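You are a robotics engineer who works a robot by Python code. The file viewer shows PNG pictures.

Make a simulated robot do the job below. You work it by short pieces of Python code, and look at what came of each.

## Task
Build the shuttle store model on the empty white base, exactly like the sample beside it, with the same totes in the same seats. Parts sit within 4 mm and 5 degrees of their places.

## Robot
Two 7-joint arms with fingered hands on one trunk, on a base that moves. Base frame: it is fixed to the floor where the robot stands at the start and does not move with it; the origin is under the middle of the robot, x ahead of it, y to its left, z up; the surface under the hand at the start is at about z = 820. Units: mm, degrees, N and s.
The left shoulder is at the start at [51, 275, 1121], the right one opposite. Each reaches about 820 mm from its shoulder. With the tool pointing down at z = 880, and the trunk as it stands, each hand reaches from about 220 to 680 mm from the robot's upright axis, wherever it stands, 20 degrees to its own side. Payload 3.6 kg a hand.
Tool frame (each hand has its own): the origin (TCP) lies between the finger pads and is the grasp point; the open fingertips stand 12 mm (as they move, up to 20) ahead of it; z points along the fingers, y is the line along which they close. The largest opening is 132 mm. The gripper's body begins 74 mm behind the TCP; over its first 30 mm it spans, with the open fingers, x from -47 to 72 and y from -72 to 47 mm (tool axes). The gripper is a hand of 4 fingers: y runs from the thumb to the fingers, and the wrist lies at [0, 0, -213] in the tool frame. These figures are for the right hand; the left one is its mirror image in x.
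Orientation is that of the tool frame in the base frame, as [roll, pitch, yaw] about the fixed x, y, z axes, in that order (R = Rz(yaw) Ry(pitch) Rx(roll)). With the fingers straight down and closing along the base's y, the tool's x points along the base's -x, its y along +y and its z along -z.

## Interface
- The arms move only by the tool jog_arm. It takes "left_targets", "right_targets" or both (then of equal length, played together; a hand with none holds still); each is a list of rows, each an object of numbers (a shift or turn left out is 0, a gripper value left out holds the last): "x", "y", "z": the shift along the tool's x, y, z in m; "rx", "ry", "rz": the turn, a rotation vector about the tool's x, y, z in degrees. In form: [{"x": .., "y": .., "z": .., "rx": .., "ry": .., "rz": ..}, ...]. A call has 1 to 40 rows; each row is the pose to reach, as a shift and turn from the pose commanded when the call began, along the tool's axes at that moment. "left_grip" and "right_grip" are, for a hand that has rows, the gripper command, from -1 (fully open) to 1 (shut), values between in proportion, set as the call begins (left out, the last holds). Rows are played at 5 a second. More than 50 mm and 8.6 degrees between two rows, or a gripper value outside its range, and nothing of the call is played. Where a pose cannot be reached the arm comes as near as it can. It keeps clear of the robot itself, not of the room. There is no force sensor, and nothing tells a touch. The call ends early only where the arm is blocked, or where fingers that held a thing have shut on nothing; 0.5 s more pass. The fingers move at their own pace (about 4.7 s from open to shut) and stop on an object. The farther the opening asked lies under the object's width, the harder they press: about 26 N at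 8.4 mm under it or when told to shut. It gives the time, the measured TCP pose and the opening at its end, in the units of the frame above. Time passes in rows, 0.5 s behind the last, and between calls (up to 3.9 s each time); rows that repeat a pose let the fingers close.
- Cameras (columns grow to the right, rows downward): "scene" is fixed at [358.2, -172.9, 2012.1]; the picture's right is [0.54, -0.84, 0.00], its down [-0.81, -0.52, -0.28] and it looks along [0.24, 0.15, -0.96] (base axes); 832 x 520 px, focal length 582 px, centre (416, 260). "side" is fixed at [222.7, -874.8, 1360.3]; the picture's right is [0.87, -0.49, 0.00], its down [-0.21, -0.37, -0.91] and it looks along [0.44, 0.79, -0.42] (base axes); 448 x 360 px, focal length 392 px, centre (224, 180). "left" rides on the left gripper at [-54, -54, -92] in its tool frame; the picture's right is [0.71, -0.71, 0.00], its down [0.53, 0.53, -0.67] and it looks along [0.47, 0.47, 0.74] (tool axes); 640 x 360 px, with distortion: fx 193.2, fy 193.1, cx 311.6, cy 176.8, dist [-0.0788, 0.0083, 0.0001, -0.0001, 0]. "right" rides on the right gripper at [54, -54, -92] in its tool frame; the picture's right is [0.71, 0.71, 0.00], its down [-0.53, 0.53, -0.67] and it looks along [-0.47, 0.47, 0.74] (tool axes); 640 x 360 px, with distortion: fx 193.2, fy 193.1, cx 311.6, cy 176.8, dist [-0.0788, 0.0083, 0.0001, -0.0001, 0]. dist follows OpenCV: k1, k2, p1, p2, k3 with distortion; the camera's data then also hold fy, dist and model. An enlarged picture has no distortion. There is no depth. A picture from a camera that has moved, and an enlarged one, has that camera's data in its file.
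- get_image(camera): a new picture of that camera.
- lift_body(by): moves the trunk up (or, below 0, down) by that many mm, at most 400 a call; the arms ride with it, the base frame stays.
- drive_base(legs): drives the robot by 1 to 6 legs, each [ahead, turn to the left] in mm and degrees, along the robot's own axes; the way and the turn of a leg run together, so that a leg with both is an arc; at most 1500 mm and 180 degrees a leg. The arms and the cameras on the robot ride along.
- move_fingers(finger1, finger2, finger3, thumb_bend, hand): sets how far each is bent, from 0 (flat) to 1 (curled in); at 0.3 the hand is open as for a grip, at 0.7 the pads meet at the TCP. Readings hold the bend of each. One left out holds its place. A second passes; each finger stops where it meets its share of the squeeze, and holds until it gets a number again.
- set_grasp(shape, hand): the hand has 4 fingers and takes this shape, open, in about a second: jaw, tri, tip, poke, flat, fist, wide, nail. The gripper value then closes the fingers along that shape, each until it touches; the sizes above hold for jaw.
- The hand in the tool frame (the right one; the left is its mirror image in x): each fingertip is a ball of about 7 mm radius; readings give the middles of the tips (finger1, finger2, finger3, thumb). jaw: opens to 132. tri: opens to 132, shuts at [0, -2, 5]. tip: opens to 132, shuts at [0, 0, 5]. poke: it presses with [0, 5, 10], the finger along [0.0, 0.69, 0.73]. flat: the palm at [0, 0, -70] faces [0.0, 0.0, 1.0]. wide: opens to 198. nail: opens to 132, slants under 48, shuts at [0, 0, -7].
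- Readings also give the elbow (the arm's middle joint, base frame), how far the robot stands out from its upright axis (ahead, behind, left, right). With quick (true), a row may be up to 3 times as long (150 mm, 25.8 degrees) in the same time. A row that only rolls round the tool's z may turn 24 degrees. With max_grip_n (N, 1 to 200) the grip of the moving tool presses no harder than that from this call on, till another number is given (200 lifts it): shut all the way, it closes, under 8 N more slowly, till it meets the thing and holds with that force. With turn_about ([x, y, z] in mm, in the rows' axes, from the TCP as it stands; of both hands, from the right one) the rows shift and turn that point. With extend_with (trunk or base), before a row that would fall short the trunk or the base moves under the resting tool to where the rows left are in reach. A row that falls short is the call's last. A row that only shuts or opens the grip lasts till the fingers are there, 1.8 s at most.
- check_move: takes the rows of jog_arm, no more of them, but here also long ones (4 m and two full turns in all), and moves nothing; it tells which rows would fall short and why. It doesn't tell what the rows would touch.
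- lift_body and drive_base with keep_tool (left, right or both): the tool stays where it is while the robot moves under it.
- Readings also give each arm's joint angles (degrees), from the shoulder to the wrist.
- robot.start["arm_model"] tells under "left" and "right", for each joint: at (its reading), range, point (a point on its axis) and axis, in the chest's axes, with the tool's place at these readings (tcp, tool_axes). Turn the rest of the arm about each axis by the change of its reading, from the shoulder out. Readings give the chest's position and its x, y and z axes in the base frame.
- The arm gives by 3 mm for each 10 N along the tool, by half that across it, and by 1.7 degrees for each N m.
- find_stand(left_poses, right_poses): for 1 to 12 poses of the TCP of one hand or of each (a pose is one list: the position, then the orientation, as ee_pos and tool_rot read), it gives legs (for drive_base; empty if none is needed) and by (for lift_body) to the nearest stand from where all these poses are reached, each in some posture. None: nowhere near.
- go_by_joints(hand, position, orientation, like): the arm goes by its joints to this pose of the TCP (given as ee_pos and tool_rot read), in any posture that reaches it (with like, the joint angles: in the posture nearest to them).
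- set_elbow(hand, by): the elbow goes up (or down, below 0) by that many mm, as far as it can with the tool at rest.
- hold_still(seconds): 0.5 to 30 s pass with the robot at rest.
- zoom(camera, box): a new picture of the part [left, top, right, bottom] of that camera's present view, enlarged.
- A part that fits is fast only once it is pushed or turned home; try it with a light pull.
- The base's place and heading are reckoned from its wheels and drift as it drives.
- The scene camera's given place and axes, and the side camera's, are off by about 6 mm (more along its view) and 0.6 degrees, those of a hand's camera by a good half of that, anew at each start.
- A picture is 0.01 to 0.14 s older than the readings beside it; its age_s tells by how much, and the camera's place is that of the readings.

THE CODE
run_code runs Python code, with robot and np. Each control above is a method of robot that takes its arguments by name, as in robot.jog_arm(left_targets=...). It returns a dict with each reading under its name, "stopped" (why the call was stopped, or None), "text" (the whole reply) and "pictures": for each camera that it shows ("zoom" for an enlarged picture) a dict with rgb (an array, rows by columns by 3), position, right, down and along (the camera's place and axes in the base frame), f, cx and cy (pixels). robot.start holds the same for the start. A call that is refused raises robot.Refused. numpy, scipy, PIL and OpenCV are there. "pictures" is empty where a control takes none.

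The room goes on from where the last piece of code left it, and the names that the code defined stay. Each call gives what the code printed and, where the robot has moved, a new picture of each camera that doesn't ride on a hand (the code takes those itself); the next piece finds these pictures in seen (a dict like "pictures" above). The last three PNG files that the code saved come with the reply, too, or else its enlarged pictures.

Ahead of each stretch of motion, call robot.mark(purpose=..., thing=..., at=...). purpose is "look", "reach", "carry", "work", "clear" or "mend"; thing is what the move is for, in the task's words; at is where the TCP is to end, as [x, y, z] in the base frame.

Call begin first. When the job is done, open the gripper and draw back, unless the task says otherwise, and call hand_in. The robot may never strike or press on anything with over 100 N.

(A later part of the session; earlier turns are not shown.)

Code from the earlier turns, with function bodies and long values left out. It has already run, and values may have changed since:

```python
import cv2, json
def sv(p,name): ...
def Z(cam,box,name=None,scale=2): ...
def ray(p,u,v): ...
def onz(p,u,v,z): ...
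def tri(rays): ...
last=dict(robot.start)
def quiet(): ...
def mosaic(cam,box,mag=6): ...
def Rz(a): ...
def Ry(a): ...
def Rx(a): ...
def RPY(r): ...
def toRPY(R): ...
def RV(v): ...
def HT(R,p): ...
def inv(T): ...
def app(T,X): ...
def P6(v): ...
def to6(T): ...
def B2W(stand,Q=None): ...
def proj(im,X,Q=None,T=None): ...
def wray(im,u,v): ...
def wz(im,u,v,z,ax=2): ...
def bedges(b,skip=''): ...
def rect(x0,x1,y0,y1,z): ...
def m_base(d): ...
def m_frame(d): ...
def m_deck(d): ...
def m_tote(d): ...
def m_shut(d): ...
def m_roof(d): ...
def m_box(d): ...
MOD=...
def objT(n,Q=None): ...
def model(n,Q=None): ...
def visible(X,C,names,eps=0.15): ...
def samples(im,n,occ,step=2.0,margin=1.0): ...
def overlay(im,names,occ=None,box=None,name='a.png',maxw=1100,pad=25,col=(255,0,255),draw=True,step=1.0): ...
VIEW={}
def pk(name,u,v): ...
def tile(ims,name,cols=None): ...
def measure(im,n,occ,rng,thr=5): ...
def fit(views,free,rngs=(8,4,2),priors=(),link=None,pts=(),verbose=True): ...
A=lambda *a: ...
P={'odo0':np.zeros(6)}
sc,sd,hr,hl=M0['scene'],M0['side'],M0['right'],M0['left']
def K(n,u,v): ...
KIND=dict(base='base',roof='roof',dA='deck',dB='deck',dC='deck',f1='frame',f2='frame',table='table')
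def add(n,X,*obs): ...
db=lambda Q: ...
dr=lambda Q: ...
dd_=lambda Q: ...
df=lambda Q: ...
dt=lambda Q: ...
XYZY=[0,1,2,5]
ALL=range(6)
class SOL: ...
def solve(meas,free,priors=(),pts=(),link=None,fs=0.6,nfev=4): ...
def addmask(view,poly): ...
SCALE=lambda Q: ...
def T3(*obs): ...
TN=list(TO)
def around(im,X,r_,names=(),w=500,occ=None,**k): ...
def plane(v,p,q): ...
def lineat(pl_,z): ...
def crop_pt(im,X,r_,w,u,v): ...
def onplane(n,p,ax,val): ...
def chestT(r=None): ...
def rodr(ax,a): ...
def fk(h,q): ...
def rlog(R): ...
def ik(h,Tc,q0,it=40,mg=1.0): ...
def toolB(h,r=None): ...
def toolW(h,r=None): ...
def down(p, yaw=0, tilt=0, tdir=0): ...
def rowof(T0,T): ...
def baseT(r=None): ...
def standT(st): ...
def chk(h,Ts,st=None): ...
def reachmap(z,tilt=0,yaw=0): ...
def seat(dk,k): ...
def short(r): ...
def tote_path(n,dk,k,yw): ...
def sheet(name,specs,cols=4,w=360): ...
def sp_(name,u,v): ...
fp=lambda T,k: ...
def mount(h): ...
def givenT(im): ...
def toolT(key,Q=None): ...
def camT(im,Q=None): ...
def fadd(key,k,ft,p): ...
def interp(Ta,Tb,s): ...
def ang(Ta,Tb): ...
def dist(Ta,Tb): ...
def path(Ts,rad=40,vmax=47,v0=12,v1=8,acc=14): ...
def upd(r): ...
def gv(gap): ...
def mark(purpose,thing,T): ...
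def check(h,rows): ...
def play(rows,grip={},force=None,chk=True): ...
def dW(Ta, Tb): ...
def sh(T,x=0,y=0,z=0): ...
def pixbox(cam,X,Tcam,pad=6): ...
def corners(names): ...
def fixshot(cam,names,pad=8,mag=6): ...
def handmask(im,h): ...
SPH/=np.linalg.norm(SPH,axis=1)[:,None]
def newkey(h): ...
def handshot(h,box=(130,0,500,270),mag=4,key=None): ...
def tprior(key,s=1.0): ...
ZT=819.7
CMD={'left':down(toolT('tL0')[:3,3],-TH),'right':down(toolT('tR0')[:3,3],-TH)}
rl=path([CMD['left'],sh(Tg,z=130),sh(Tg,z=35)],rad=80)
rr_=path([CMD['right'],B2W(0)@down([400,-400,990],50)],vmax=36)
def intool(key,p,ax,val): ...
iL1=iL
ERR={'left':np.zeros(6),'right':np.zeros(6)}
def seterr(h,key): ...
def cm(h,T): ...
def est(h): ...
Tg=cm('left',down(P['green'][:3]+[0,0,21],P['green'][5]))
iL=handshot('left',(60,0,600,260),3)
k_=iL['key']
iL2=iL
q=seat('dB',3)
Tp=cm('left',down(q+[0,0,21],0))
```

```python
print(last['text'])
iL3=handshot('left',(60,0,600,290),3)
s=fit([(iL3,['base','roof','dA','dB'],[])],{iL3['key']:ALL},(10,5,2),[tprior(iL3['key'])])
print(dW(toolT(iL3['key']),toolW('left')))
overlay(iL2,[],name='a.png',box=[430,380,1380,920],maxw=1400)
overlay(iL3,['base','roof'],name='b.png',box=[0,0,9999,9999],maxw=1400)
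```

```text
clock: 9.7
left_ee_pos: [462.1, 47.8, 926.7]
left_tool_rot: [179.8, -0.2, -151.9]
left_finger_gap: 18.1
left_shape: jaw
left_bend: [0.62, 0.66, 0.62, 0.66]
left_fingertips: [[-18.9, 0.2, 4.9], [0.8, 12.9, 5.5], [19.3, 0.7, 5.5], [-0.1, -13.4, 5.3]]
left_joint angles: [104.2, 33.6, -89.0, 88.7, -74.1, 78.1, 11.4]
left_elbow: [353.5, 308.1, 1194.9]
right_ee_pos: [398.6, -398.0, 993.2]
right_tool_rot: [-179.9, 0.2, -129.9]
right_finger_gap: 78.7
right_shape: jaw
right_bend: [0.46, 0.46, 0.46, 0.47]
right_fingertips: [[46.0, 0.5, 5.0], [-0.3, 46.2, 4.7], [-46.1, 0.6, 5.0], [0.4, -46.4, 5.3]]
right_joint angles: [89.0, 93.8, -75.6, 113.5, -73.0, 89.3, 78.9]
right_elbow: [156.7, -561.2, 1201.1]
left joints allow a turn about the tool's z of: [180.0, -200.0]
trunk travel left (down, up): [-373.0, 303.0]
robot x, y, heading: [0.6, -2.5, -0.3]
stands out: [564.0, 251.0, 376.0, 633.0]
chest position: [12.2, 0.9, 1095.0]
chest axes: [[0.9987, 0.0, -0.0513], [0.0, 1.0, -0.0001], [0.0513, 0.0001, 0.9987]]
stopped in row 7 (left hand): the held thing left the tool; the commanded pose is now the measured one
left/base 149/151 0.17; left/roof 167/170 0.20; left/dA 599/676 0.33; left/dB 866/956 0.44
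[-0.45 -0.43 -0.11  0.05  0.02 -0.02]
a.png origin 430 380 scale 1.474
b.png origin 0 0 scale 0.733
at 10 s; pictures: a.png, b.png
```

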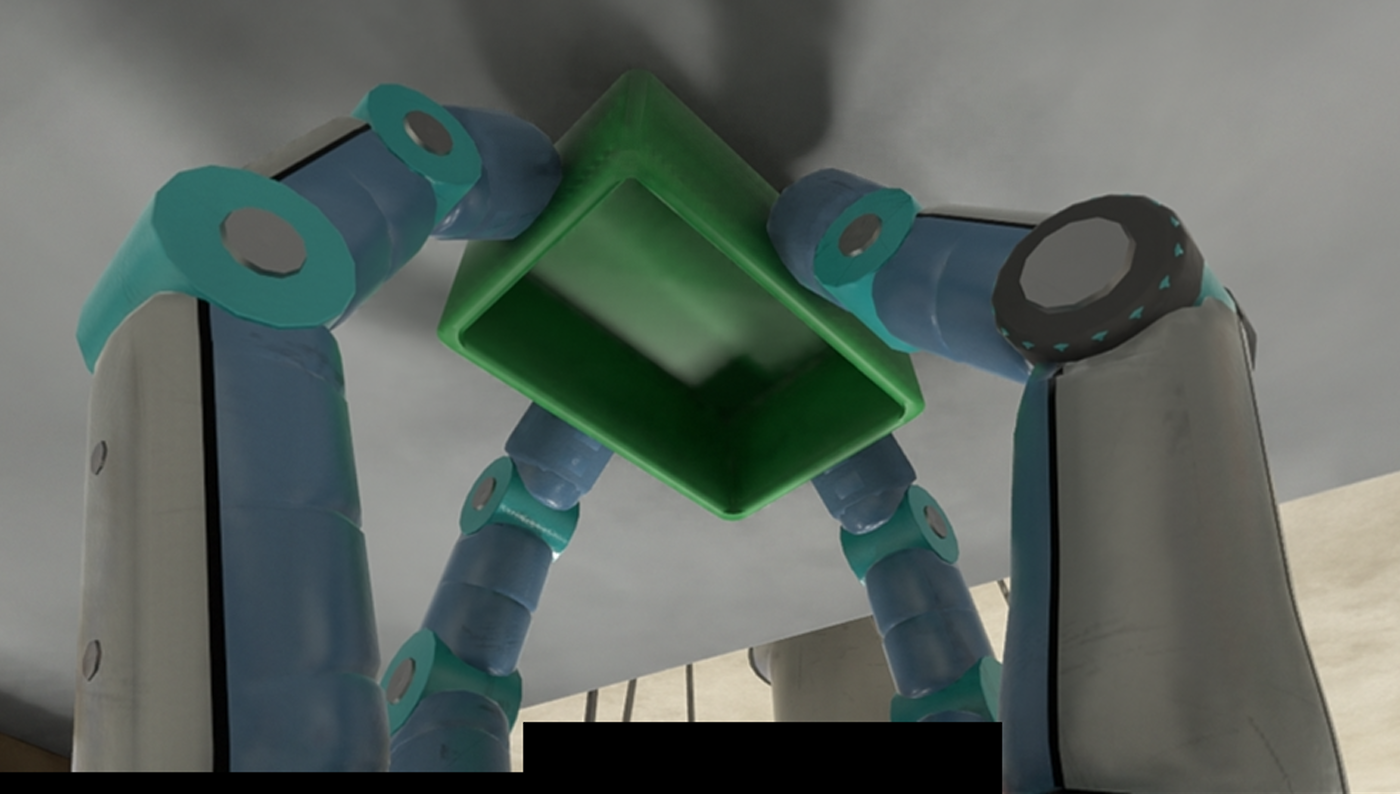

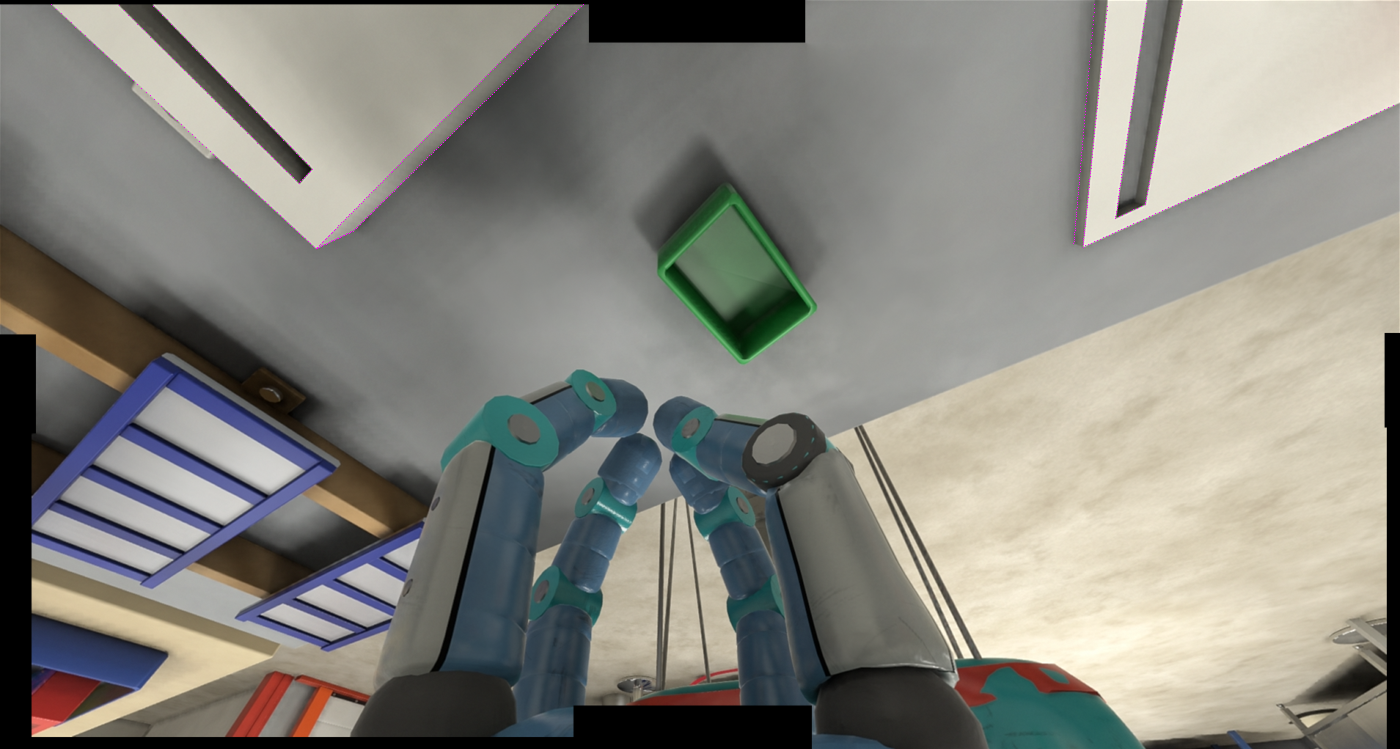

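```python
src6=r'''
def fingerpts(tip,k):
    # base, middle joint, last joint, tip in the tool frame
    tip=np.array(tip,float);j=np.abs(tip[:2]).argmax();u=np.eye(3)[j]*np.sign(tip[j]);r=abs(tip[j]);tb=FT[j]
    v=[np.interp(r,tb[:,0],tb[:,c]) for c in(1,2,3,4)]
    return np.array([u*32+[0,0,-76],u*v[0]+[0,0,v[1]],u*v[2]+[0,0,v[3]],tip])
def handmask(im,h,tips=None):
    Tt=toolT(im['key']);m=np.zeros(im['rgb'].shape[:2],np.uint8);Tc=camT(im)
    def hull(X):
        uv,z=proj(im,app(Tt,X),T=Tc)
        if (z>3).all(): cv2.fillConvexPoly(m,cv2.convexHull(np.clip(uv,-2e4,2e4).astype(np.int32)),1)
    im['tips']=np.array(last[h+'_fingertips'] if tips is None else tips)
    for k,tip in enumerate(im['tips']):
        F=fingerpts(tip,k);R=[12,11.5,10,8.5]
        for a in range(3): hull(np.vstack([F[a]+R[a]*SPH,F[a+1]+R[a+1]*SPH]))
    hull(np.array([0,0,-105.])+42*SPH);im['mask']=m
HUE=dict(green=(68,16),red=(0,8),orange=(12,7),purple=(134,9),shuttle=(27,7))
def iscol(n,rgb):
    hsv=cv2.cvtColor(np.clip(rgb,0,255).astype(np.uint8).reshape(1,-1,3),cv2.COLOR_RGB2HSV)[0].astype(int)
    if n=='black': return (hsv[:,2]<85)&(np.ptp(rgb.reshape(-1,3),axis=1)<16)
    return (np.abs((hsv[:,0]-HUE[n][0]+90)%180-90)<=HUE[n][1])&(hsv[:,1]>90)
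def m_rtote(d):
    l,w,h,r=d;return [(-l,l,-w,w,0,h)],bedges((-l+r,l-r,-w+r,w-r,r,h-r))
def m_rshut(d):
    l,w,z0,h,r=d;return [(-l,l,-w,w,z0,h)],bedges((-l+r,l-r,-w+r,w-r,z0+r,h-r))
MOD.update(rtote=m_rtote,rshut=m_rshut)
if 'samples0' not in globals(): samples0=samples;measure0=measure
def silsamples(im,n,occ,step,margin):
    B,E=model(n);r=P['d_'+KIND[n]][-1];To=objT(n);C=camT(im)[:3,3];Ew=app(To,E);uvE,zE=proj(im,Ew);allc=uvE.reshape(-1,2);out=[]
    for k,(a,b) in enumerate(Ew):
        t=uvE[k,1]-uvE[k,0];t/=np.linalg.norm(t);nr=np.array([-t[1],t[0]]);dn=(allc-uvE[k,0])@nr
        if dn.max()>1e-3 and dn.min()<-1e-3: continue
        if dn.max()>1e-3: nr=-nr
        L=np.linalg.norm(b-a);ts=np.linspace(margin/L,1-margin/L,max(2,int(L/step)));X=a+(b-a)*ts[:,None]
        nw=np.cross(b-a,a-C);nw/=np.linalg.norm(nw)
        if (proj(im,a+nw*0.1)[0]-uvE[k,0])@nr<0:nw=-nw
        u0,z=proj(im,X);u1=proj(im,X+nw*r)[0];h,w=im['rgb'].shape[:2]
        ok=(z>10)&(u1[:,0]>3)&(u1[:,0]<w-4)&(u1[:,1]>3)&(u1[:,1]<h-4)
        if ok.any(): ok[ok]=visible((X+nw*r)[ok],C,set(occ)-{n})
        if 'mask' in im and ok.any(): ok[ok]=im['mask'][u1[ok,1].astype(int),u1[ok,0].astype(int)]==0
        out.append((np.full(ok.sum(),k),ts[ok],u1[ok],np.tile(nr,(ok.sum(),1)),(u1-u0)[ok]))
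    return [np.concatenate(v) for v in zip(*out)]
def samples(im,n,occ,step=2.0,margin=1.0):
    return silsamples(im,n,occ,step,margin) if KIND[n][0]=='r' and KIND[n] in('rtote','rshut') else samples0(im,n,occ,step,margin)
def measure(im,n,occ,rng,thr=5):
    if KIND[n] not in('rtote','rshut'): return measure0(im,n,occ,rng,thr)
    from scipy.ndimage import gaussian_filter1d
    idx,ts,uv,nr,du=silsamples(im,n,occ,0.7,0.3)
    if len(idx)==0:return None
    s=np.arange(-rng-4,rng+4.01,0.5);tn=np.c_[nr[:,1],-nr[:,0]];pr=0
    for o in(-1,0,1):
        g=(uv+tn*o)[:,None,:]+nr[:,None,:]*s[None,:,None]
        pr=pr+cv2.remap(im['rgb'],g[...,0].astype(np.float32),g[...,1].astype(np.float32),cv2.INTER_LINEAR,borderMode=cv2.BORDER_REPLICATE).astype(np.float32)/3
    G=np.linalg.norm(gaussian_filter1d(pr,1.2,axis=1,order=1,mode='nearest')*2,axis=2);cl=iscol(n,pr).reshape(G.shape)
    good=np.zeros_like(cl);good[:,6:-6]=cl[:,:-12]&~cl[:,12:]
    pkk=np.zeros_like(cl);pkk[:,1:-1]=(G[:,1:-1]>=G[:,:-2])&(G[:,1:-1]>G[:,2:])
    scr=G*pkk*good*(np.abs(s)<=rng);j=np.clip(scr.argmax(1),1,len(s)-2);r=np.arange(len(j))
    a,b,c=G[r,j-1],G[r,j],G[r,j+1];off=s[j]+0.25*(a-c)/(a-2*b+c-1e-9);ok=scr[r,j]>3
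    return dict(im=im,n=n,idx=idx[ok],ts=ts[ok],q=(uv+nr*off[:,None]-du)[ok],nr=nr[ok],w=np.clip(b[ok]/20,0.3,1),off=off[ok],tot=len(ok))
'''
open('kit.py','a').write(src6);exec(src6)
k_=iL3['key'];J=[intool(k_,pk('b.png',524,428),1,-7.2),intool(k_,pk('b.png',595,391),1,-7.0),intool(k_,pk('b.png',774,443),0,-9.3),intool(k_,pk('b.png',690,428),0,-7.0)];print(np.array(J))
VIEW['o']=(iL1,0,0,0.599);k_=iL1['key'];J1=[intool(k_,pk('o',857,304),0,-9.3),intool(k_,pk('o',762,272),0,-7.0)];print(np.array(J1))
FT=[np.array([[18.9,-J[0][0],J[0][2],-J[1][0],J[1][2]],[34.5,53.5,-35.8,46.9,-8],[46.2,58.5,-38.7,55.2,-10.8],[73,59.1,-39.2,69.1,-12.8]]),
    np.array([[13.4,-J[2][1],J[2][2],-J[3][1],J[3][2]],[23.1,48.6,-35.3,31.8,-12.1],[45.8,-J1[0][1],J1[0][2],-J1[1][1],J1[1][2]],[73,59.1,-39.2,69.1,-12.8]])]
handmask(iL3,'left');handmask(iL2,'left',[[-34.5, -0.1, 5.4], [0.7, 25.3, 5.9], [33.5, -0.1, 4.7], [0.5, -23.1, 5.0]]);handmask(iL1,'left',[[-46,0,5],[0,46,5],[46,0,5],[0,-46,5]])
for n in TN:KIND[n]='rtote' if n!='shuttle' else 'rshut'
P['d_rtote']=A(29.8,19.8,24.5,1.2);P['d_rshut']=A(30,18.5,3.5,18,1.2)
P['green']=A(447.82,-118.05,ZT,0,0,15.76)
s=fit([(sc,TN,[]),(sd,['green','purple','red','orange','shuttle'],[]),(hr,['green','red','orange','shuttle'],[]),(iL1,['green'],[])],{**{n:[0,1,5] for n in TN},'d_rtote':range(4),'d_rshut':range(4)},(6,4,3))
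for k in TN+['d_rtote','d_rshut']:print(k,P[k])
s=fit([(iL2,['green'],[])],{'green':ALL},(12,6,3));print('at grasp',P['green'],'in tool',to6(inv(toolT(iL2['key']))@objT('green')))
X=np.array([wz(*pk('b.png',*c_),ZT+24) for c_ in((734,195),(816,307),(744,362),(657,268))]);dv=X[0]+X[3]-X[1]-X[2]
P['green']=A(*X.mean(0)[:2],ZT,0,0,np.degrees(np.arctan2(dv[1],dv[0])))
iS=fixshot('scene',['green'])
s=fit([(iL3,['green'],[]),(iS,['green'],[])],{'green':[0,1,5]},(8,4,3));print('now',P['green'])
tile([overlay(iL3,['green'],name=None,maxw=400),overlay(iS,['green'],name=None,maxw=400)],'a.png')
```

```text
[[-40.97  -7.2  -32.12]
 [-28.73  -7.    -7.29]
 [ -9.3  -35.91 -33.44]
 [ -7.   -16.75 -10.24]]
[[ -9.3  -58.98 -40.76]
 [ -7.   -49.47 -13.08]]
scene/green 159/334 1.01; scene/purple 220/334 0.59; scene/red 250/334 0.44; scene/orange 279/334 0.75; scene/black 135/334 0.27; scene/shuttle 264/294 0.12; side/green 284/334 0.44; side/purple 258/334 0.38; side/red 301/334 0.42; side/orange 286/334 0.21; side/shuttle 255/294 0.18; right/green 171/334 0.89; right/red 308/334 0.49; right/orange 283/334 0.28; right/shuttle 259/294 0.11; left/green 131/334 0.94
green [ 447.88 -118.11  819.7     0.      0.     15.84]
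purple [ 676.82 -347.93  819.7     0.      0.     -4.6 ]
red [ 637.66 -505.35  819.7     0.      0.     34.82]
orange [ 617.33 -636.04  819.7     0.      0.    -12.  ]
black [ 896.46 -214.06  819.7     0.      0.    -16.14]
shuttle [ 511.97 -612.62  819.7     0.      0.     -2.73]
d_rtote [29.24 19.46 24.56  0.4 ]
d_rshut [29.78 18.34  3.06 18.44  1.2 ]
left/green 90/179 0.27
at grasp [ 448.46 -117.89  821.4     1.44   -3.65   12.36] in tool [  -1.27    0.84   19.55 -178.49    3.74 -176.71]
left/green 135/338 0.37; scene/green 213/338 0.30
now [ 454.72 -106.22  819.7     0.      0.     12.73]
at 10 s; pictures: a.png
```

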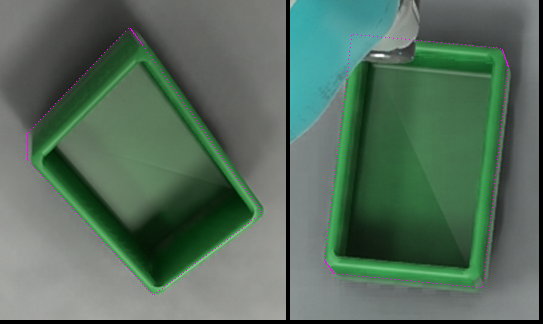

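```python
src7=r'''
def m_rtote(d):
    l,w,h,tl,tw,r=d;E=np.array(bedges((-l+r,l-r,-w+r,w-r,r,h-r)));lo=E[...,2]<h/2
    E[...,0]-=np.sign(E[...,0])*tl*lo;E[...,1]-=np.sign(E[...,1])*tw*lo
    return [(-l,l,-w,w,0,h)],E
MOD['rtote']=m_rtote
'''
open('kit.py','a').write(src7);exec(src7)
P['d_rtote']=A(30,20,24.8,1,1,1.2);gn=P['green'].copy();P['green']=A(447.88,-118.11,ZT,0,0,15.84)
s=fit([(sc,TN,[]),(sd,['green','purple','red','orange','shuttle'],[]),(hr,['green','red','orange','shuttle'],[]),(iL1,['green'],[])],{**{n:[0,1,5] for n in TN},'d_rtote':range(6)},(6,4,3))
for k in TN+['d_rtote']:print(k,P[k])
o1=overlay(iL1,['green'],name=None,maxw=450);o4=overlay(sd,['red'],name=None,maxw=450)
s=fit([(iL2,['green'],[])],{'green':ALL},(14,8,4,3));print('at grasp',P['green'],'in tool',to6(inv(toolT(iL2['key']))@objT('green')))
o2=overlay(iL2,['green'],name=None,maxw=450)
P['green']=gn
s=fit([(iL3,['green'],[]),(iS,['green'],[])],{'green':[0,1,5]},(8,4,3));print('now',P['green'])
tile([o1,o2,o4],'a.png')
```

```text
scene/green 121/336 1.13; scene/purple 220/336 0.63; scene/red 249/336 0.47; scene/orange 242/336 0.78; scene/black 136/336 0.24; scene/shuttle 264/294 0.12; side/green 299/336 0.43; side/purple 268/336 0.38; side/red 287/336 0.41; side/orange 286/336 0.18; side/shuttle 255/294 0.18; right/green 169/336 0.86; right/red 299/336 0.46; right/orange 281/336 0.31; right/shuttle 259/294 0.11; left/green 158/336 0.52
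green [ 447.79 -118.14  819.7     0.      0.     15.82]
purple [ 676.76 -347.92  819.7     0.      0.     -4.59]
red [ 637.61 -505.34  819.7     0.      0.     34.83]
orange [ 617.29 -636.03  819.7     0.      0.    -11.99]
black [ 896.37 -214.05  819.7     0.      0.    -16.17]
shuttle [ 511.97 -612.62  819.7     0.      0.     -2.73]
d_rtote [29.29 19.47 24.49  0.15  0.09  0.3 ]
left/green 90/180 0.29
at grasp [ 448.36 -117.82  821.29    1.56   -3.71   12.33] in tool [  -1.19    0.94   19.66 -178.37    3.79 -176.68]
left/green 129/340 0.98; scene/green 197/340 0.41
now [ 454.69 -106.25  819.7     0.      0.     12.76]
at 10 s; pictures: a.png
```

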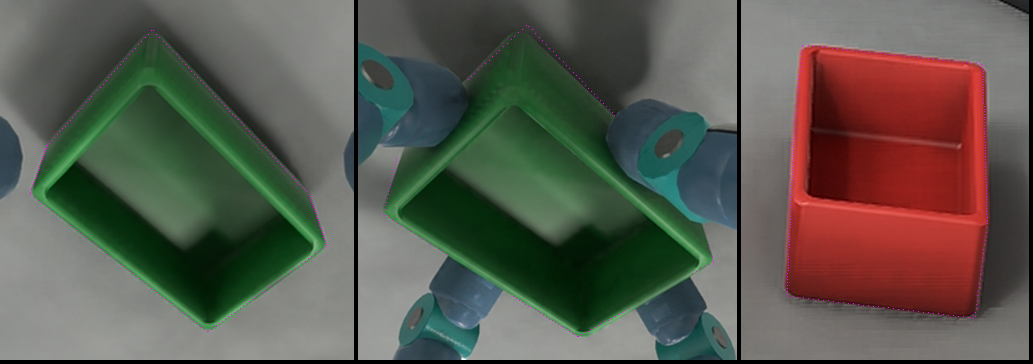

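```python
src7=r'''
def m_rtote(d):
    l,w,h,tl,tw,cl,cw,z0,r=d;E=np.array(bedges((-l+r,l-r,-w+r,w-r,z0+r,h-r)));lo=(E[...,2]<h/2)*1.;lo[:4]=0;ve=np.zeros_like(lo);ve[:4]=1
    E[...,0]-=np.sign(E[...,0])*(tl*lo+cl*ve);E[...,1]-=np.sign(E[...,1])*(tw*lo+cw*ve)
    return [(-l,l,-w,w,0,h)],E
MOD['rtote']=m_rtote
def silsamples(im,n,occ,step,margin):
    B,E=model(n);r=P['d_'+KIND[n]][-1];To=objT(n);C=camT(im)[:3,3];Ew=app(To,E);uvE,zE=proj(im,app(To,np.array(bedges(B[0]))));allc=uvE.reshape(-1,2);out=[]
    margin=2.0 if margin else 0
    for k,(a,b) in enumerate(Ew):
        t=uvE[k,1]-uvE[k,0];t/=np.linalg.norm(t);nr=np.array([-t[1],t[0]]);dn=(allc-uvE[k,0])@nr
        if dn.max()>1e-3 and dn.min()<-1e-3: continue
        if dn.max()>1e-3: nr=-nr
        L=np.linalg.norm(b-a);ts=np.linspace(margin/L,1-margin/L,max(2,int(L/step)));X=a+(b-a)*ts[:,None]
        nw=np.cross(b-a,a-C);nw/=np.linalg.norm(nw)
        if (proj(im,a+nw*0.1)[0]-proj(im,a)[0])@nr<0:nw=-nw
        u0,z=proj(im,X);u1=proj(im,X+nw*r)[0];h,w=im['rgb'].shape[:2]
        ok=(z>10)&(u1[:,0]>3)&(u1[:,0]<w-4)&(u1[:,1]>3)&(u1[:,1]<h-4)
        if ok.any(): ok[ok]=visible((X+nw*r)[ok],C,set(occ)-{n},eps=1.0)
        if 'mask' in im and ok.any(): ok[ok]=im['mask'][u1[ok,1].astype(int),u1[ok,0].astype(int)]==0
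        out.append((np.full(ok.sum(),k),ts[ok],u1[ok],np.tile(nr,(ok.sum(),1)),(u1-u0)[ok]))
    return [np.concatenate(v) for v in zip(*out)]
'''
open('kit.py','a').write(src7);exec(src7)
P['d_rtote']=A(30,20,25,0,0,0.3,0.3,0,1.0);gn=P['green'].copy();P['green']=A(447.88,-118.11,ZT,0,0,15.84)
s=fit([(sc,TN,[]),(sd,['green','purple','red','orange','shuttle'],[]),(hr,['green','red','orange','shuttle'],[]),(iL1,['green'],[])],{**{n:[0,1,5] for n in TN},'d_rtote':range(8)},(6,4,3))
for k in TN+['d_rtote']:print(k,P[k])
s=fit([(iL1,['green'],[])],{'green':ALL},(4,3));print('hover only',P['green'])
s=fit([(iL2,['green'],[])],{'green':ALL},(14,8,4,3));print('at grasp',P['green'],'in tool',to6(inv(toolT(iL2['key']))@objT('green')),np.array(list(s.sd.values())))
P['green']=gn
s=fit([(iL3,['green'],[]),(iS,['green'],[])],{'green':[0,1,5]},(8,4,3));print('now',P['green'])
quiet()
```

```text
scene/green 278/335 0.43; scene/purple 309/335 0.40; scene/red 322/335 0.25; scene/orange 332/335 0.20; scene/black 153/335 0.25; scene/shuttle 264/294 0.11; side/green 301/335 0.25; side/purple 310/335 0.32; side/red 300/335 0.42; side/orange 326/335 0.19; side/shuttle 259/294 0.17; right/green 181/335 0.49; right/red 321/335 0.31; right/orange 316/335 0.21; right/shuttle 257/294 0.10; left/green 163/335 0.40
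green [ 447.79 -118.13  819.7     0.      0.     15.82]
purple [ 676.7  -347.89  819.7     0.      0.     -4.64]
red [ 637.52 -505.44  819.7     0.      0.     34.69]
orange [ 617.29 -636.03  819.7     0.      0.    -11.91]
black [ 896.32 -214.23  819.7     0.      0.    -16.13]
shuttle [ 511.98 -612.62  819.7     0.      0.     -2.74]
d_rtote [29.86 19.91 24.55 -0.01 -0.06  0.66  0.29  0.13  1.  ]
left/green 161/336 0.26
hover only [ 447.19 -117.17  819.06    3.23    1.92   16.87]
left/green 94/173 0.05
at grasp [ 446.33 -116.22  818.72    0.22   -0.03   15.58] in tool [   0.32    3.03   22.23 -179.71    0.12 -179.93] [0.51 0.35 0.56 1.21 1.1  0.99]
left/green 177/336 0.78; scene/green 193/336 0.40
now [ 454.36 -106.69  819.7     0.      0.     12.52]
at 10 s; pictures: q.png
```

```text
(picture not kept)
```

```python
CMD['left']=toolT(iL3['key']);ERR['left']=np.zeros(6)
GH=16.5
Tg=down(P['green'][:3]+[0,0,GH],P['green'][5])
mark('mend','green tote',Tg)
rows=path([CMD['left'],sh(Tg,z=60),sh(Tg,z=0.5)],rad=30,vmax=9,v0=8,v1=6);print(len(rows))
play({'left':rows},{'left':gv(72)})
iL=handshot('left',(60,0,600,260),3)
s=fit([(iL,['base','roof','green'],[])],{iL['key']:ALL},(10,5,2),[tprior(iL['key'])]);seterr('left',iL['key'])
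print('green in tool',to6(inv(toolT(iL['key']))@objT('green')),last['left_fingertips'])
overlay(iL,['green'],name='a.png',maxw=700,pad=150)
```

```text
13
left: 13 rows, t=13.2 read-cmd [-0.6  -0.76 -0.2  -0.03 -0.31 -0.22] gap 70.7 elbow [ 417.  167. 1143.] q [ 97.  23. -93.  81. -81.  71.  12.]
   ["left joints allow a turn about the tool's z of: [180.0, -180.0]"]
left/base 60/69 0.15; left/roof 160/164 0.14; left/green 126/311 0.28
left seen-cmd [ 0.02 -0.03  0.47 -0.08 -0.37 -0.06]
green in tool [   0.12    0.08   17.47 -179.84   -0.35  179.94] [[-42.6, -0.5, 4.3], [0.1, 43.1, 5.1], [42.8, 0.0, 4.7], [0.0, -41.6, 5.7]]
a.png origin 575 274 scale 0.905
at 13 s; pictures: scene, side, a.png
```

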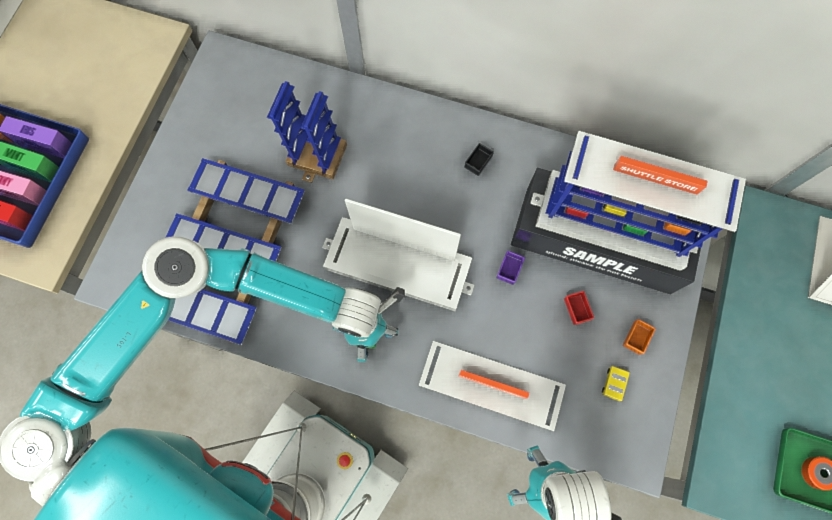

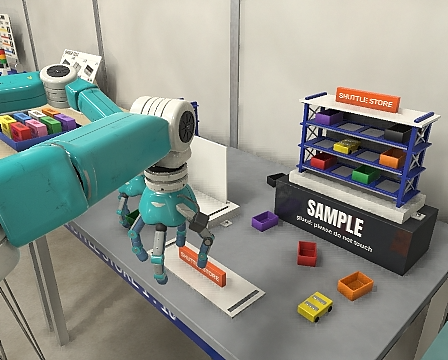

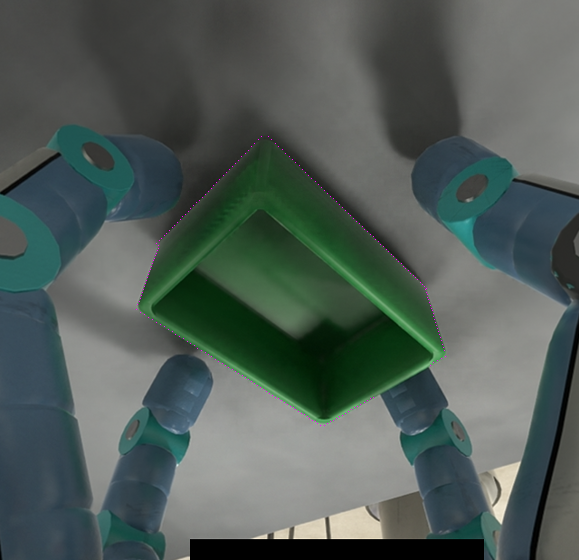

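```python
mark('reach','green tote',CMD['left'])
play({'left':[CMD['left']]},{'left':1},force=3)
print(last['left_fingertips'],last['left_bend'])
iL=handshot('left',(60,0,600,260),3)
s=fit([(iL,['base','roof','green'],[])],{iL['key']:ALL,'green':[0,1,5]},(10,5,2),[tprior(iL['key'])]);seterr('left',iL['key'])
print('green in tool',to6(inv(toolT(iL['key']))@objT('green')))
overlay(iL,['green'],name='a.png',maxw=700,pad=150)
```

```text
left: 1 rows, t=15.1 read-cmd [-0.62 -0.85 -0.1  -0.03 -0.31 -0.02] gap 42.7 elbow [ 417.  167. 1143.] q [ 98.  23. -93.  81. -81.  71.  12.]
   ["left joints allow a turn about the tool's z of: [180.0, -180.0]"]
[[-35.2, -0.1, 5.2], [0.3, 27.8, 5.5], [34.9, 0.3, 5.0], [0.0, -22.5, 4.8]] [0.53, 0.57, 0.53, 0.6]
left/base 60/69 0.11; left/roof 159/164 0.13; left/green 94/176 0.37
left seen-cmd [-0.08 -0.2   0.71  0.   -0.36 -0.03]
green in tool [  -0.19    3.31   17.7  -179.92   -0.35  178.94]
a.png origin 565 284 scale 0.914
at 15 s; pictures: scene, side, a.png
```

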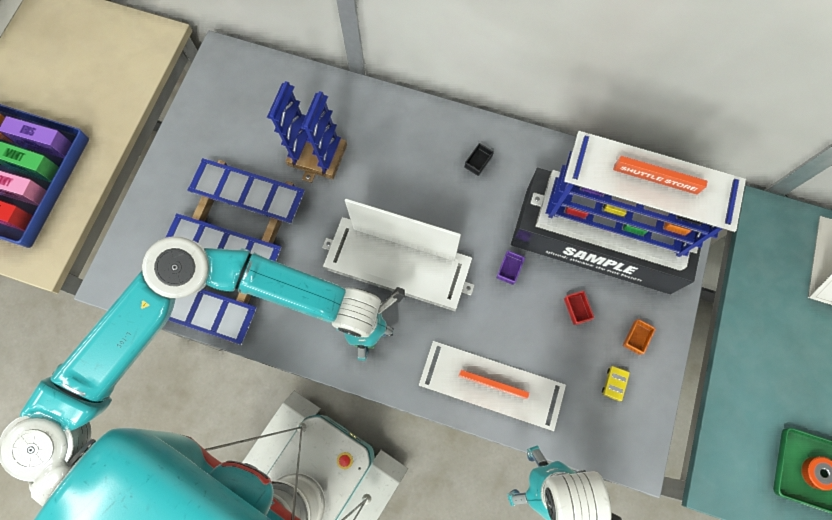

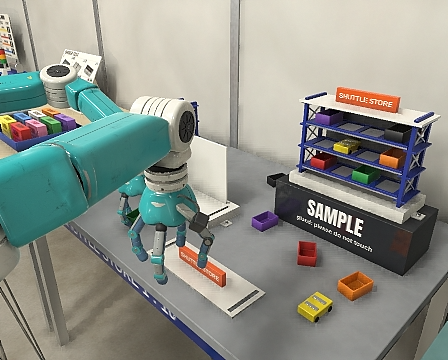

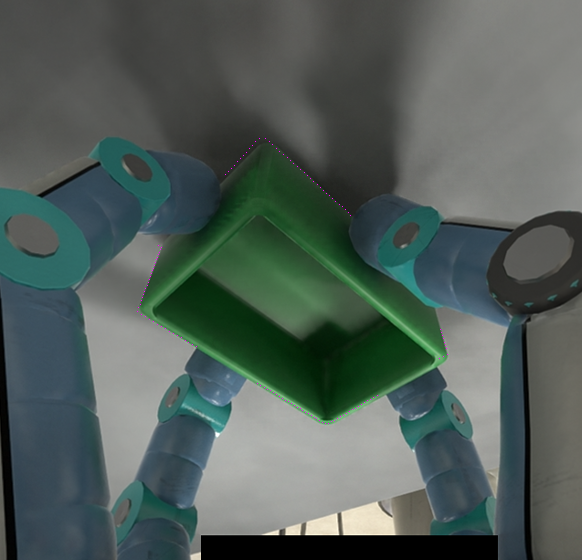

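```python
G0=inv(toolT(iL['key']))@objT('green')
mark('carry','green tote',sh(CMD['left'],z=12))
play({'left':[sh(CMD['left'],z=5),sh(CMD['left'],z=12)]})
print(last['left_fingertips'],last['left_bend'])
iL=handshot('left',(60,0,600,260),3)
s=fit([(iL,['base','roof'],[])],{iL['key']:ALL},(10,5,2),[tprior(iL['key'])]);seterr('left',iL['key'])
P['green']=to6(toolT(iL['key'])@G0)
s=fit([(iL,['green'],[])],{'green':XYZY},(20,10,5,3))
print('green in tool',to6(inv(toolT(iL['key']))@objT('green')))
overlay(iL,['green'],name='a.png',maxw=700,pad=150)
```

```text
left: 2 rows, t=15.9 read-cmd [ 0.16  0.18  0.   -0.05 -0.22 -0.02] gap 41.8 elbow [ 418.  168. 1145.] q [ 98.  24. -93.  82. -80.  72.  12.]
   ["left joints allow a turn about the tool's z of: [180.0, -180.0]"]
[[-35.2, -0.1, 5.2], [0.3, 27.8, 5.5], [34.9, 0.3, 5.0], [0.0, -22.5, 4.8]] [0.53, 0.57, 0.53, 0.61]
left/base 71/74 0.11; left/roof 168/174 0.07
left seen-cmd [-0.26  0.25  0.13 -0.04 -0.32 -0.03]
left/green 102/176 0.45
green in tool [  -0.11    3.36   17.82 -179.92   -0.35  179.04]
a.png origin 565 285 scale 0.915
at 16 s; pictures: scene, side, a.png
```

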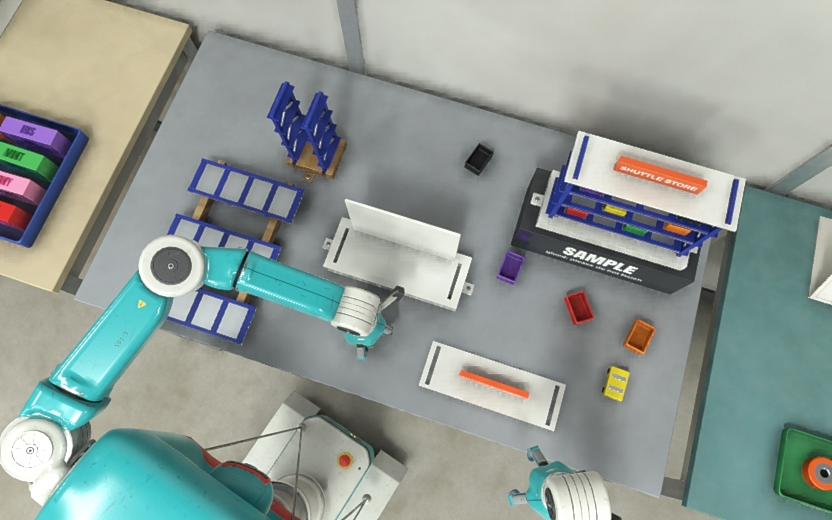

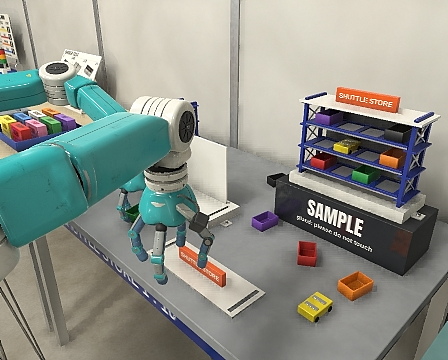

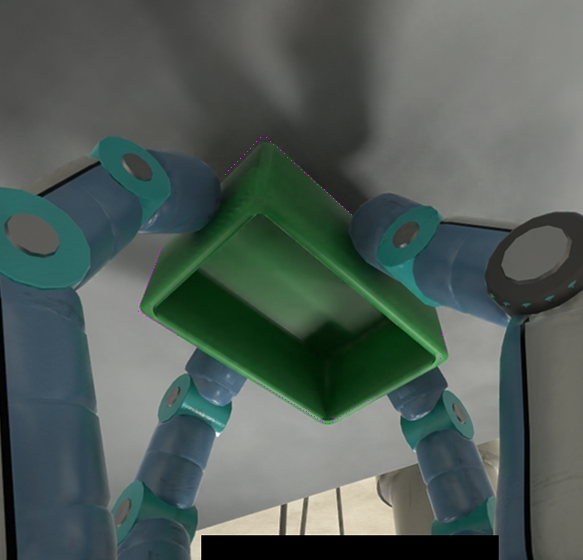

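```python
src8=r'''
def m_rtote(d):
    l,w,h,t,tf,cl,cw,z0,r=d;E=np.array(bedges((-l+r,l-r,-w+r,w-r,z0+r,h-r)))
    E[:4,:,0]-=np.sign(E[:4,:,0])*cl;E[:4,:,1]-=np.sign(E[:4,:,1])*cw
    a,b=l-t,w-t;I=[]
    for o,z in((r,h-r),(0,tf)):
        I+=[((s*(a+o),-b,z),(s*(a+o),b,z)) for s in(-1,1)]+[((-a,s*(b+o),z),(a,s*(b+o),z)) for s in(-1,1)]
    return [(-l,l,-w,w,0,h)],np.vstack([E,I])
MOD['rtote']=m_rtote
def innersamples(im,n,occ,step=0.7):
    d=P['d_rtote'];l,w,h,t=d[:4];r=d[-1];E=model(n)[1];To=objT(n);C=camT(im)[:3,3];c=app(inv(To),C);out=[]
    for k in range(12,20):
        a,b=E[k];ax=((k-12)%4)//2;sg=np.sign(a[ax]);near=c[ax]*sg>abs(a[ax])+2
        if (k<16)!=near: continue
        L=np.linalg.norm(b-a);ts=np.linspace(2/L,1-2/L,int(L/step));x=a+(b-a)*ts[:,None]
        nw=np.cross(b-a,a-c);nw/=np.linalg.norm(nw);nw*=-np.sign(nw[ax]*sg);x1=x+nw*(r if k<16 else 0)
        u0,z=proj(im,app(To,x));u1=proj(im,app(To,x1))[0];tn=u1[-1]-u1[0];tn/=np.linalg.norm(tn);H_,W_=im['rgb'].shape[:2]
        ok=(z>10)&(u1[:,0]>3)&(u1[:,0]<W_-4)&(u1[:,1]>3)&(u1[:,1]<H_-4)
        if k>=16:
            p=x+(c-x)*((h-x[:,2])/(c[2]-x[:,2]))[:,None];ok&=(np.abs(p[:,0])<l-t-1)&(np.abs(p[:,1])<w-t-1)
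        if ok.any(): ok[ok]=visible(app(To,x1)[ok],C,set(occ)-{n},eps=1.0)
        if 'mask' in im and ok.any(): ok[ok]=im['mask'][u1[ok,1].astype(int),u1[ok,0].astype(int)]==0
        out.append((np.full(ok.sum(),k),ts[ok],u1[ok],np.tile([-tn[1],tn[0]],(ok.sum(),1)),(u1-u0)[ok]))
    return [np.concatenate(v) for v in zip(*out)]
def totesamples(im,n,occ,step,margin):
    a=silsamples(im,n,occ,step,margin)
    if KIND[n]=='rtote': a=[np.concatenate([x,y]) for x,y in zip(a,innersamples(im,n,occ,step))]
    return a
def samples(im,n,occ,step=2.0,margin=1.0):
    return totesamples(im,n,occ,step,margin) if KIND[n] in('rtote','rshut') else samples0(im,n,occ,step,margin)
def measure(im,n,occ,rng,thr=5):
    if KIND[n] not in('rtote','rshut'): return measure0(im,n,occ,rng,thr)
    from scipy.ndimage import gaussian_filter1d
    idx,ts,uv,nr,du=totesamples(im,n,occ,0.7,0.3)
    if len(idx)==0:return None
    s=np.arange(-rng-4,rng+4.01,0.5);tn=np.c_[nr[:,1],-nr[:,0]];pr=0
    for o in(-2,-1,0,1,2):
        g=(uv+tn*o)[:,None,:]+nr[:,None,:]*s[None,:,None]
        pr=pr+cv2.remap(im['rgb'],g[...,0].astype(np.float32),g[...,1].astype(np.float32),cv2.INTER_LINEAR,borderMode=cv2.BORDER_REPLICATE).astype(np.float32)/5
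    G=np.linalg.norm(gaussian_filter1d(pr,1.2,axis=1,order=1,mode='nearest')*2,axis=2);cl=iscol(n,pr).reshape(G.shape)
    good=np.zeros_like(cl);good[:,6:-6]=cl[:,:-12]&~cl[:,12:];good[idx>=12]=True
    pkk=np.zeros_like(cl);pkk[:,1:-1]=(G[:,1:-1]>=G[:,:-2])&(G[:,1:-1]>G[:,2:])
    scr=G*pkk*good*(np.abs(s)<=rng);j=np.clip(scr.argmax(1),1,len(s)-2);r=np.arange(len(j))
    a,b,c=G[r,j-1],G[r,j],G[r,j+1];off=s[j]+0.25*(a-c)/(a-2*b+c-1e-9);ok=scr[r,j]>2.5
    return dict(im=im,n=n,idx=idx[ok],ts=ts[ok],q=(uv+nr*off[:,None]-du)[ok],nr=nr[ok],w=(np.clip(b/20,0.3,1)*np.where(idx>=16,0.4,1))[ok],off=off[ok],tot=len(ok))
def level(n,s=2.): return lambda Q:Q[n][3:5]/s
'''
open('kit.py','a').write(src8);exec(src8)
P['d_rtote']=A(29.9,19.9,24.55,2.5,2.5,0.66,0.29,0.13,1.0);gn2=P['green'].copy();P['green']=A(447.79,-118.13,ZT,0,0,15.82)
s=fit([(sc,TN,[]),(sd,['green','purple','red','orange'],[]),(hr,['green','red','orange'],[]),(iL1,['green'],[])],{**{n:[0,1,5] for n in TN[:5]},'d_rtote':range(8)},(4,3,2),verbose=False)
for k in TN+['d_rtote']:print(k,P[k])
s=fit([(iL1,['green'],[])],{'green':ALL},(4,3),[level('green')]);print('hover only',P['green'])
s=fit([(iL2,['green'],[])],{'green':ALL},(14,8,4,3),[level('green')]);print('first grasp',P['green'])
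P['green']=gn2
s=fit([(iL,['green'],[])],{'green':ALL},(8,5,3),[level('green')]);print('now',P['green'],to6(inv(toolT(iL['key']))@objT('green')),np.array(list(s.sd.values())))
overlay(iL,['green'],name='a.png',maxw=600,pad=50)
```

```text
Traceback (most recent call last):
  File "code37", line 51, in <module>
    s=fit([(sc,TN,[]),(sd,['green','purple','red','orange'],[]),(hr,['green','red','orange'],[]),(iL1,['green'],[])],{**{n:[0,1,5] for n in TN[:5]},'d_rtote':range(8)},(4,3,2),verbose=False)
IndexError: index 12 is out of bounds for axis 0 with size 12
at 16 s; pictures: none, as the robot has not moved
```

```python
s7=src7[src7.index('def silsamples'):].replace('enumerate(Ew)','enumerate(Ew[:12])');exec(s7);open('kit.py','a').write(s7)
s=fit([(sc,TN,[]),(sd,['green','purple','red','orange'],[]),(hr,['green','red','orange'],[]),(iL1,['green'],[])],{**{n:[0,1,5] for n in TN[:5]},'d_rtote':range(8)},(4,3,2),verbose=False)
for k in TN+['d_rtote']:print(k,P[k])
s=fit([(iL1,['green'],[])],{'green':ALL},(4,3),[level('green')]);print('hover only',P['green'])
s=fit([(iL2,['green'],[])],{'green':ALL},(14,8,4,3),[level('green')]);print('first grasp',P['green'])
P['green']=gn2
s=fit([(iL,['green'],[])],{'green':ALL},(8,5,3),[level('green')]);print('now',P['green'],to6(inv(toolT(iL['key']))@objT('green')),np.array(list(s.sd.values())))
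overlay(iL,['green'],name='a.png',maxw=600,pad=50)
```

```text
green [ 447.74 -118.19  819.7     0.      0.     15.79]
purple [ 676.83 -347.89  819.7     0.      0.     -4.71]
red [ 637.52 -505.37  819.7     0.      0.     34.62]
orange [ 617.26 -636.02  819.7     0.      0.    -11.89]
black [ 896.39 -214.2   819.7     0.      0.    -16.28]
shuttle [ 511.98 -612.62  819.7     0.      0.     -2.74]
d_rtote [29.87 19.93 24.55  2.96  3.48  0.67  0.31  0.13  1.  ]
left/green 269/569 0.26
hover only [ 447.63 -118.24  819.74   -0.11    1.27   16.29]
left/green 223/397 0.33
first grasp [ 446.48 -116.08  818.79    1.73   -0.53   15.4 ]
left/green 225/383 0.43
now [ 453.72 -103.46  831.32   -1.02   -0.96   12.47] [  -0.18    3.03   17.5   179.1     0.66 -179.98] [0.17 0.17 0.21 0.24 0.23 0.23]
a.png origin 665 385 scale 1.168
at 16 s; pictures: a.png
```

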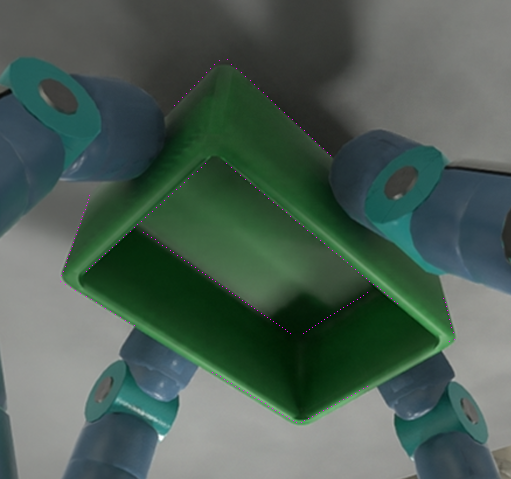

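```python
def flat(n): v=P[n].copy();v[3:5]=0;return P6(v)
GR={}
GR['left']=inv(toolT(iL['key']))@flat('green');GR['left'][:2,3]=[-0.15,2.85]
def seatT(dk,k): return objT(dk)@HT(np.eye(3),[0,84-56*(k-1),P['d_deck'][2]])
Tp=cm('left',seatT('dB',3)@inv(GR['left']))
mark('carry','green tote',Tp)
play({'left':path([CMD['left'],sh(CMD['left'],y=50,z=55),sh(Tp,z=35),sh(Tp,z=10)],rad=40,v0=8)})
print(last['left_fingertips'])
iL=handshot('left',(100,0,540,260),3)
P['green']=to6(toolT(iL['key'])@GR['left'])
s=fit([(iL,['dA','dB','dC'],['green'])],{iL['key']:ALL},(10,5,2),[tprior(iL['key'])]);seterr('left',iL['key'])
P['green']=to6(toolT(iL['key'])@GR['left'])
s=fit([(iL,['green'],[])],{'green':ALL},(12,6,3),[level('green',1)]);print('in tool',to6(inv(toolT(iL['key']))@objT('green')),'vs seat',dW(objT('green'),seatT('dB',3)))
overlay(iL,['dA','dB','dC','green'],name='a.png',box=[0,0,9999,9999],maxw=1100)
```

```text
left: 16 rows, t=19.5 read-cmd [ 1.01 -0.3  -1.1   0.17 -0.12  0.02] gap 41.5 elbow [ 368.  438. 1180.] q [ 91.  75. -95. 106. -81.  72. -28.]
   ["left joints allow a turn about the tool's z of: [140.0, -200.0]"]
[[-35.2, -0.1, 5.2], [0.3, 27.8, 5.5], [34.9, 0.3, 5.0], [0.0, -22.5, 4.8]]
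left/dA 287/422 0.50; left/dB 135/303 0.61; left/dC 200/314 0.56
left seen-cmd [-0.12 -1.04 -0.39  0.07 -0.33  0.01]
left/green 216/384 0.57
in tool [   0.      2.32   16.59  179.26   -0.14 -179.65] vs seat [-0.02 -1.78 10.4  -0.74 -0.17 -0.29]
a.png origin 0 0 scale 0.704
at 19 s; pictures: scene, side, a.png
```

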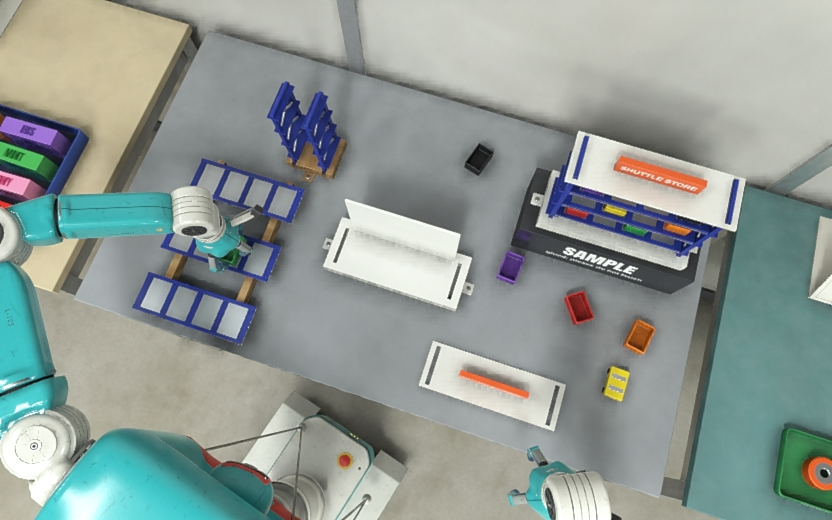

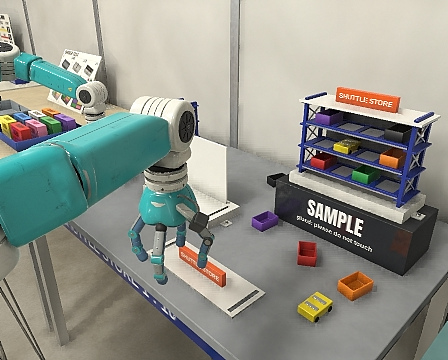

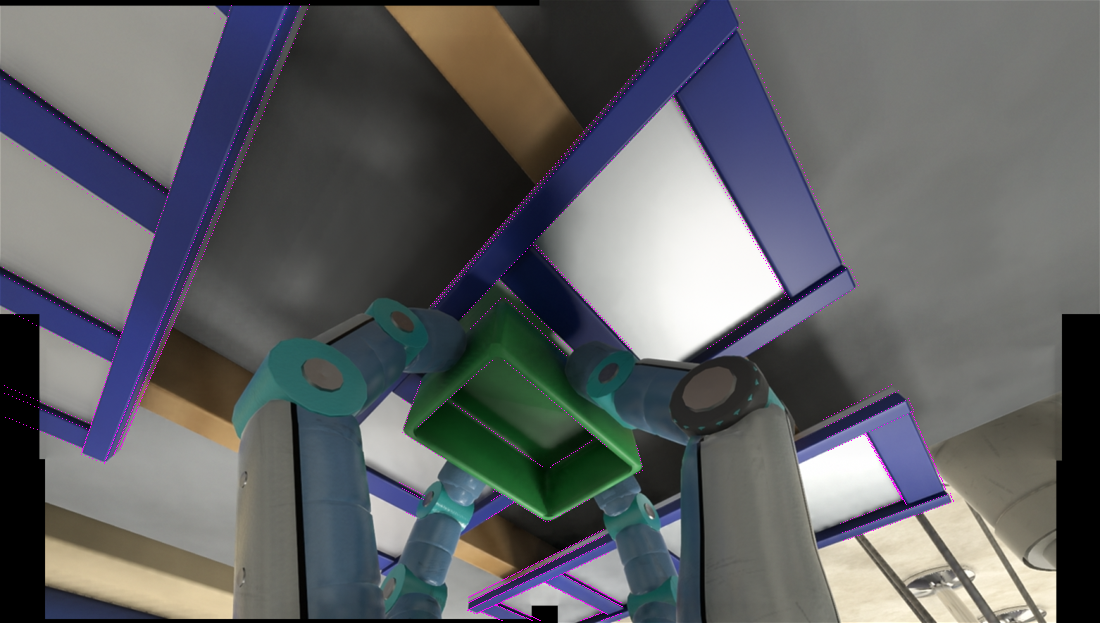

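```python
iL4=iL
iS=fixshot('scene',['dA','dC','dB'])
DN=['dA','dB','dC']
fr={n:XYZY for n in DN};fr.update({'d_deck':range(8),iL['key']:ALL,iL3['key']:ALL})
s=fit([(iL,DN,['green']),(iL3,['dA','dB','base','roof'],[]),(sc,DN,[]),(sd,DN,[]),(hl,DN,[]),(iS,['dA'],[])],fr,(5,4,3,2),[tprior(iL['key']),tprior(iL3['key']),lambda Q:np.array([Q['dA'][2]-Q['dB'][2],Q['dC'][2]-Q['dB'][2]])/0.05])
for k in DN+['d_deck']:print(k,P[k])
seterr('left',iL['key'])
zz=handshot('left',(330,0,470,140),6,key=iL['key'])
overlay(zz,['dB'],name='a.png',box=[0,0,9999,9999],maxw=900)
```

```text
left/dA 326/422 0.40; left/dB 160/301 0.74; left/dC 218/313 0.36; left/dA 506/538 0.23; left/dB 809/958 0.32; left/base 149/151 0.07; left/roof 168/170 0.11; scene/dA 657/1014 0.21; scene/dB 467/730 0.22; scene/dC 390/538 0.23; side/dA 936/993 0.20; side/dB 934/989 0.15; side/dC 931/985 0.33; left/dA 690/1009 0.38; left/dB 637/977 0.20; left/dC 485/1013 0.35; scene/dA 671/1014 0.25
dA [389.6  239.97 850.7    0.     0.    -0.06]
dB [524.53 239.88 850.65   0.     0.    -0.05]
dC [659.52 240.39 850.57   0.     0.    -0.05]
d_deck [ 39.85 119.73   3.23   7.7    7.73   5.48  55.98  21.25]
left seen-cmd [-0.14 -1.19 -0.43  0.08 -0.39  0.01]
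a.png origin 0 0 scale 0.799
at 19 s; pictures: a.png
```

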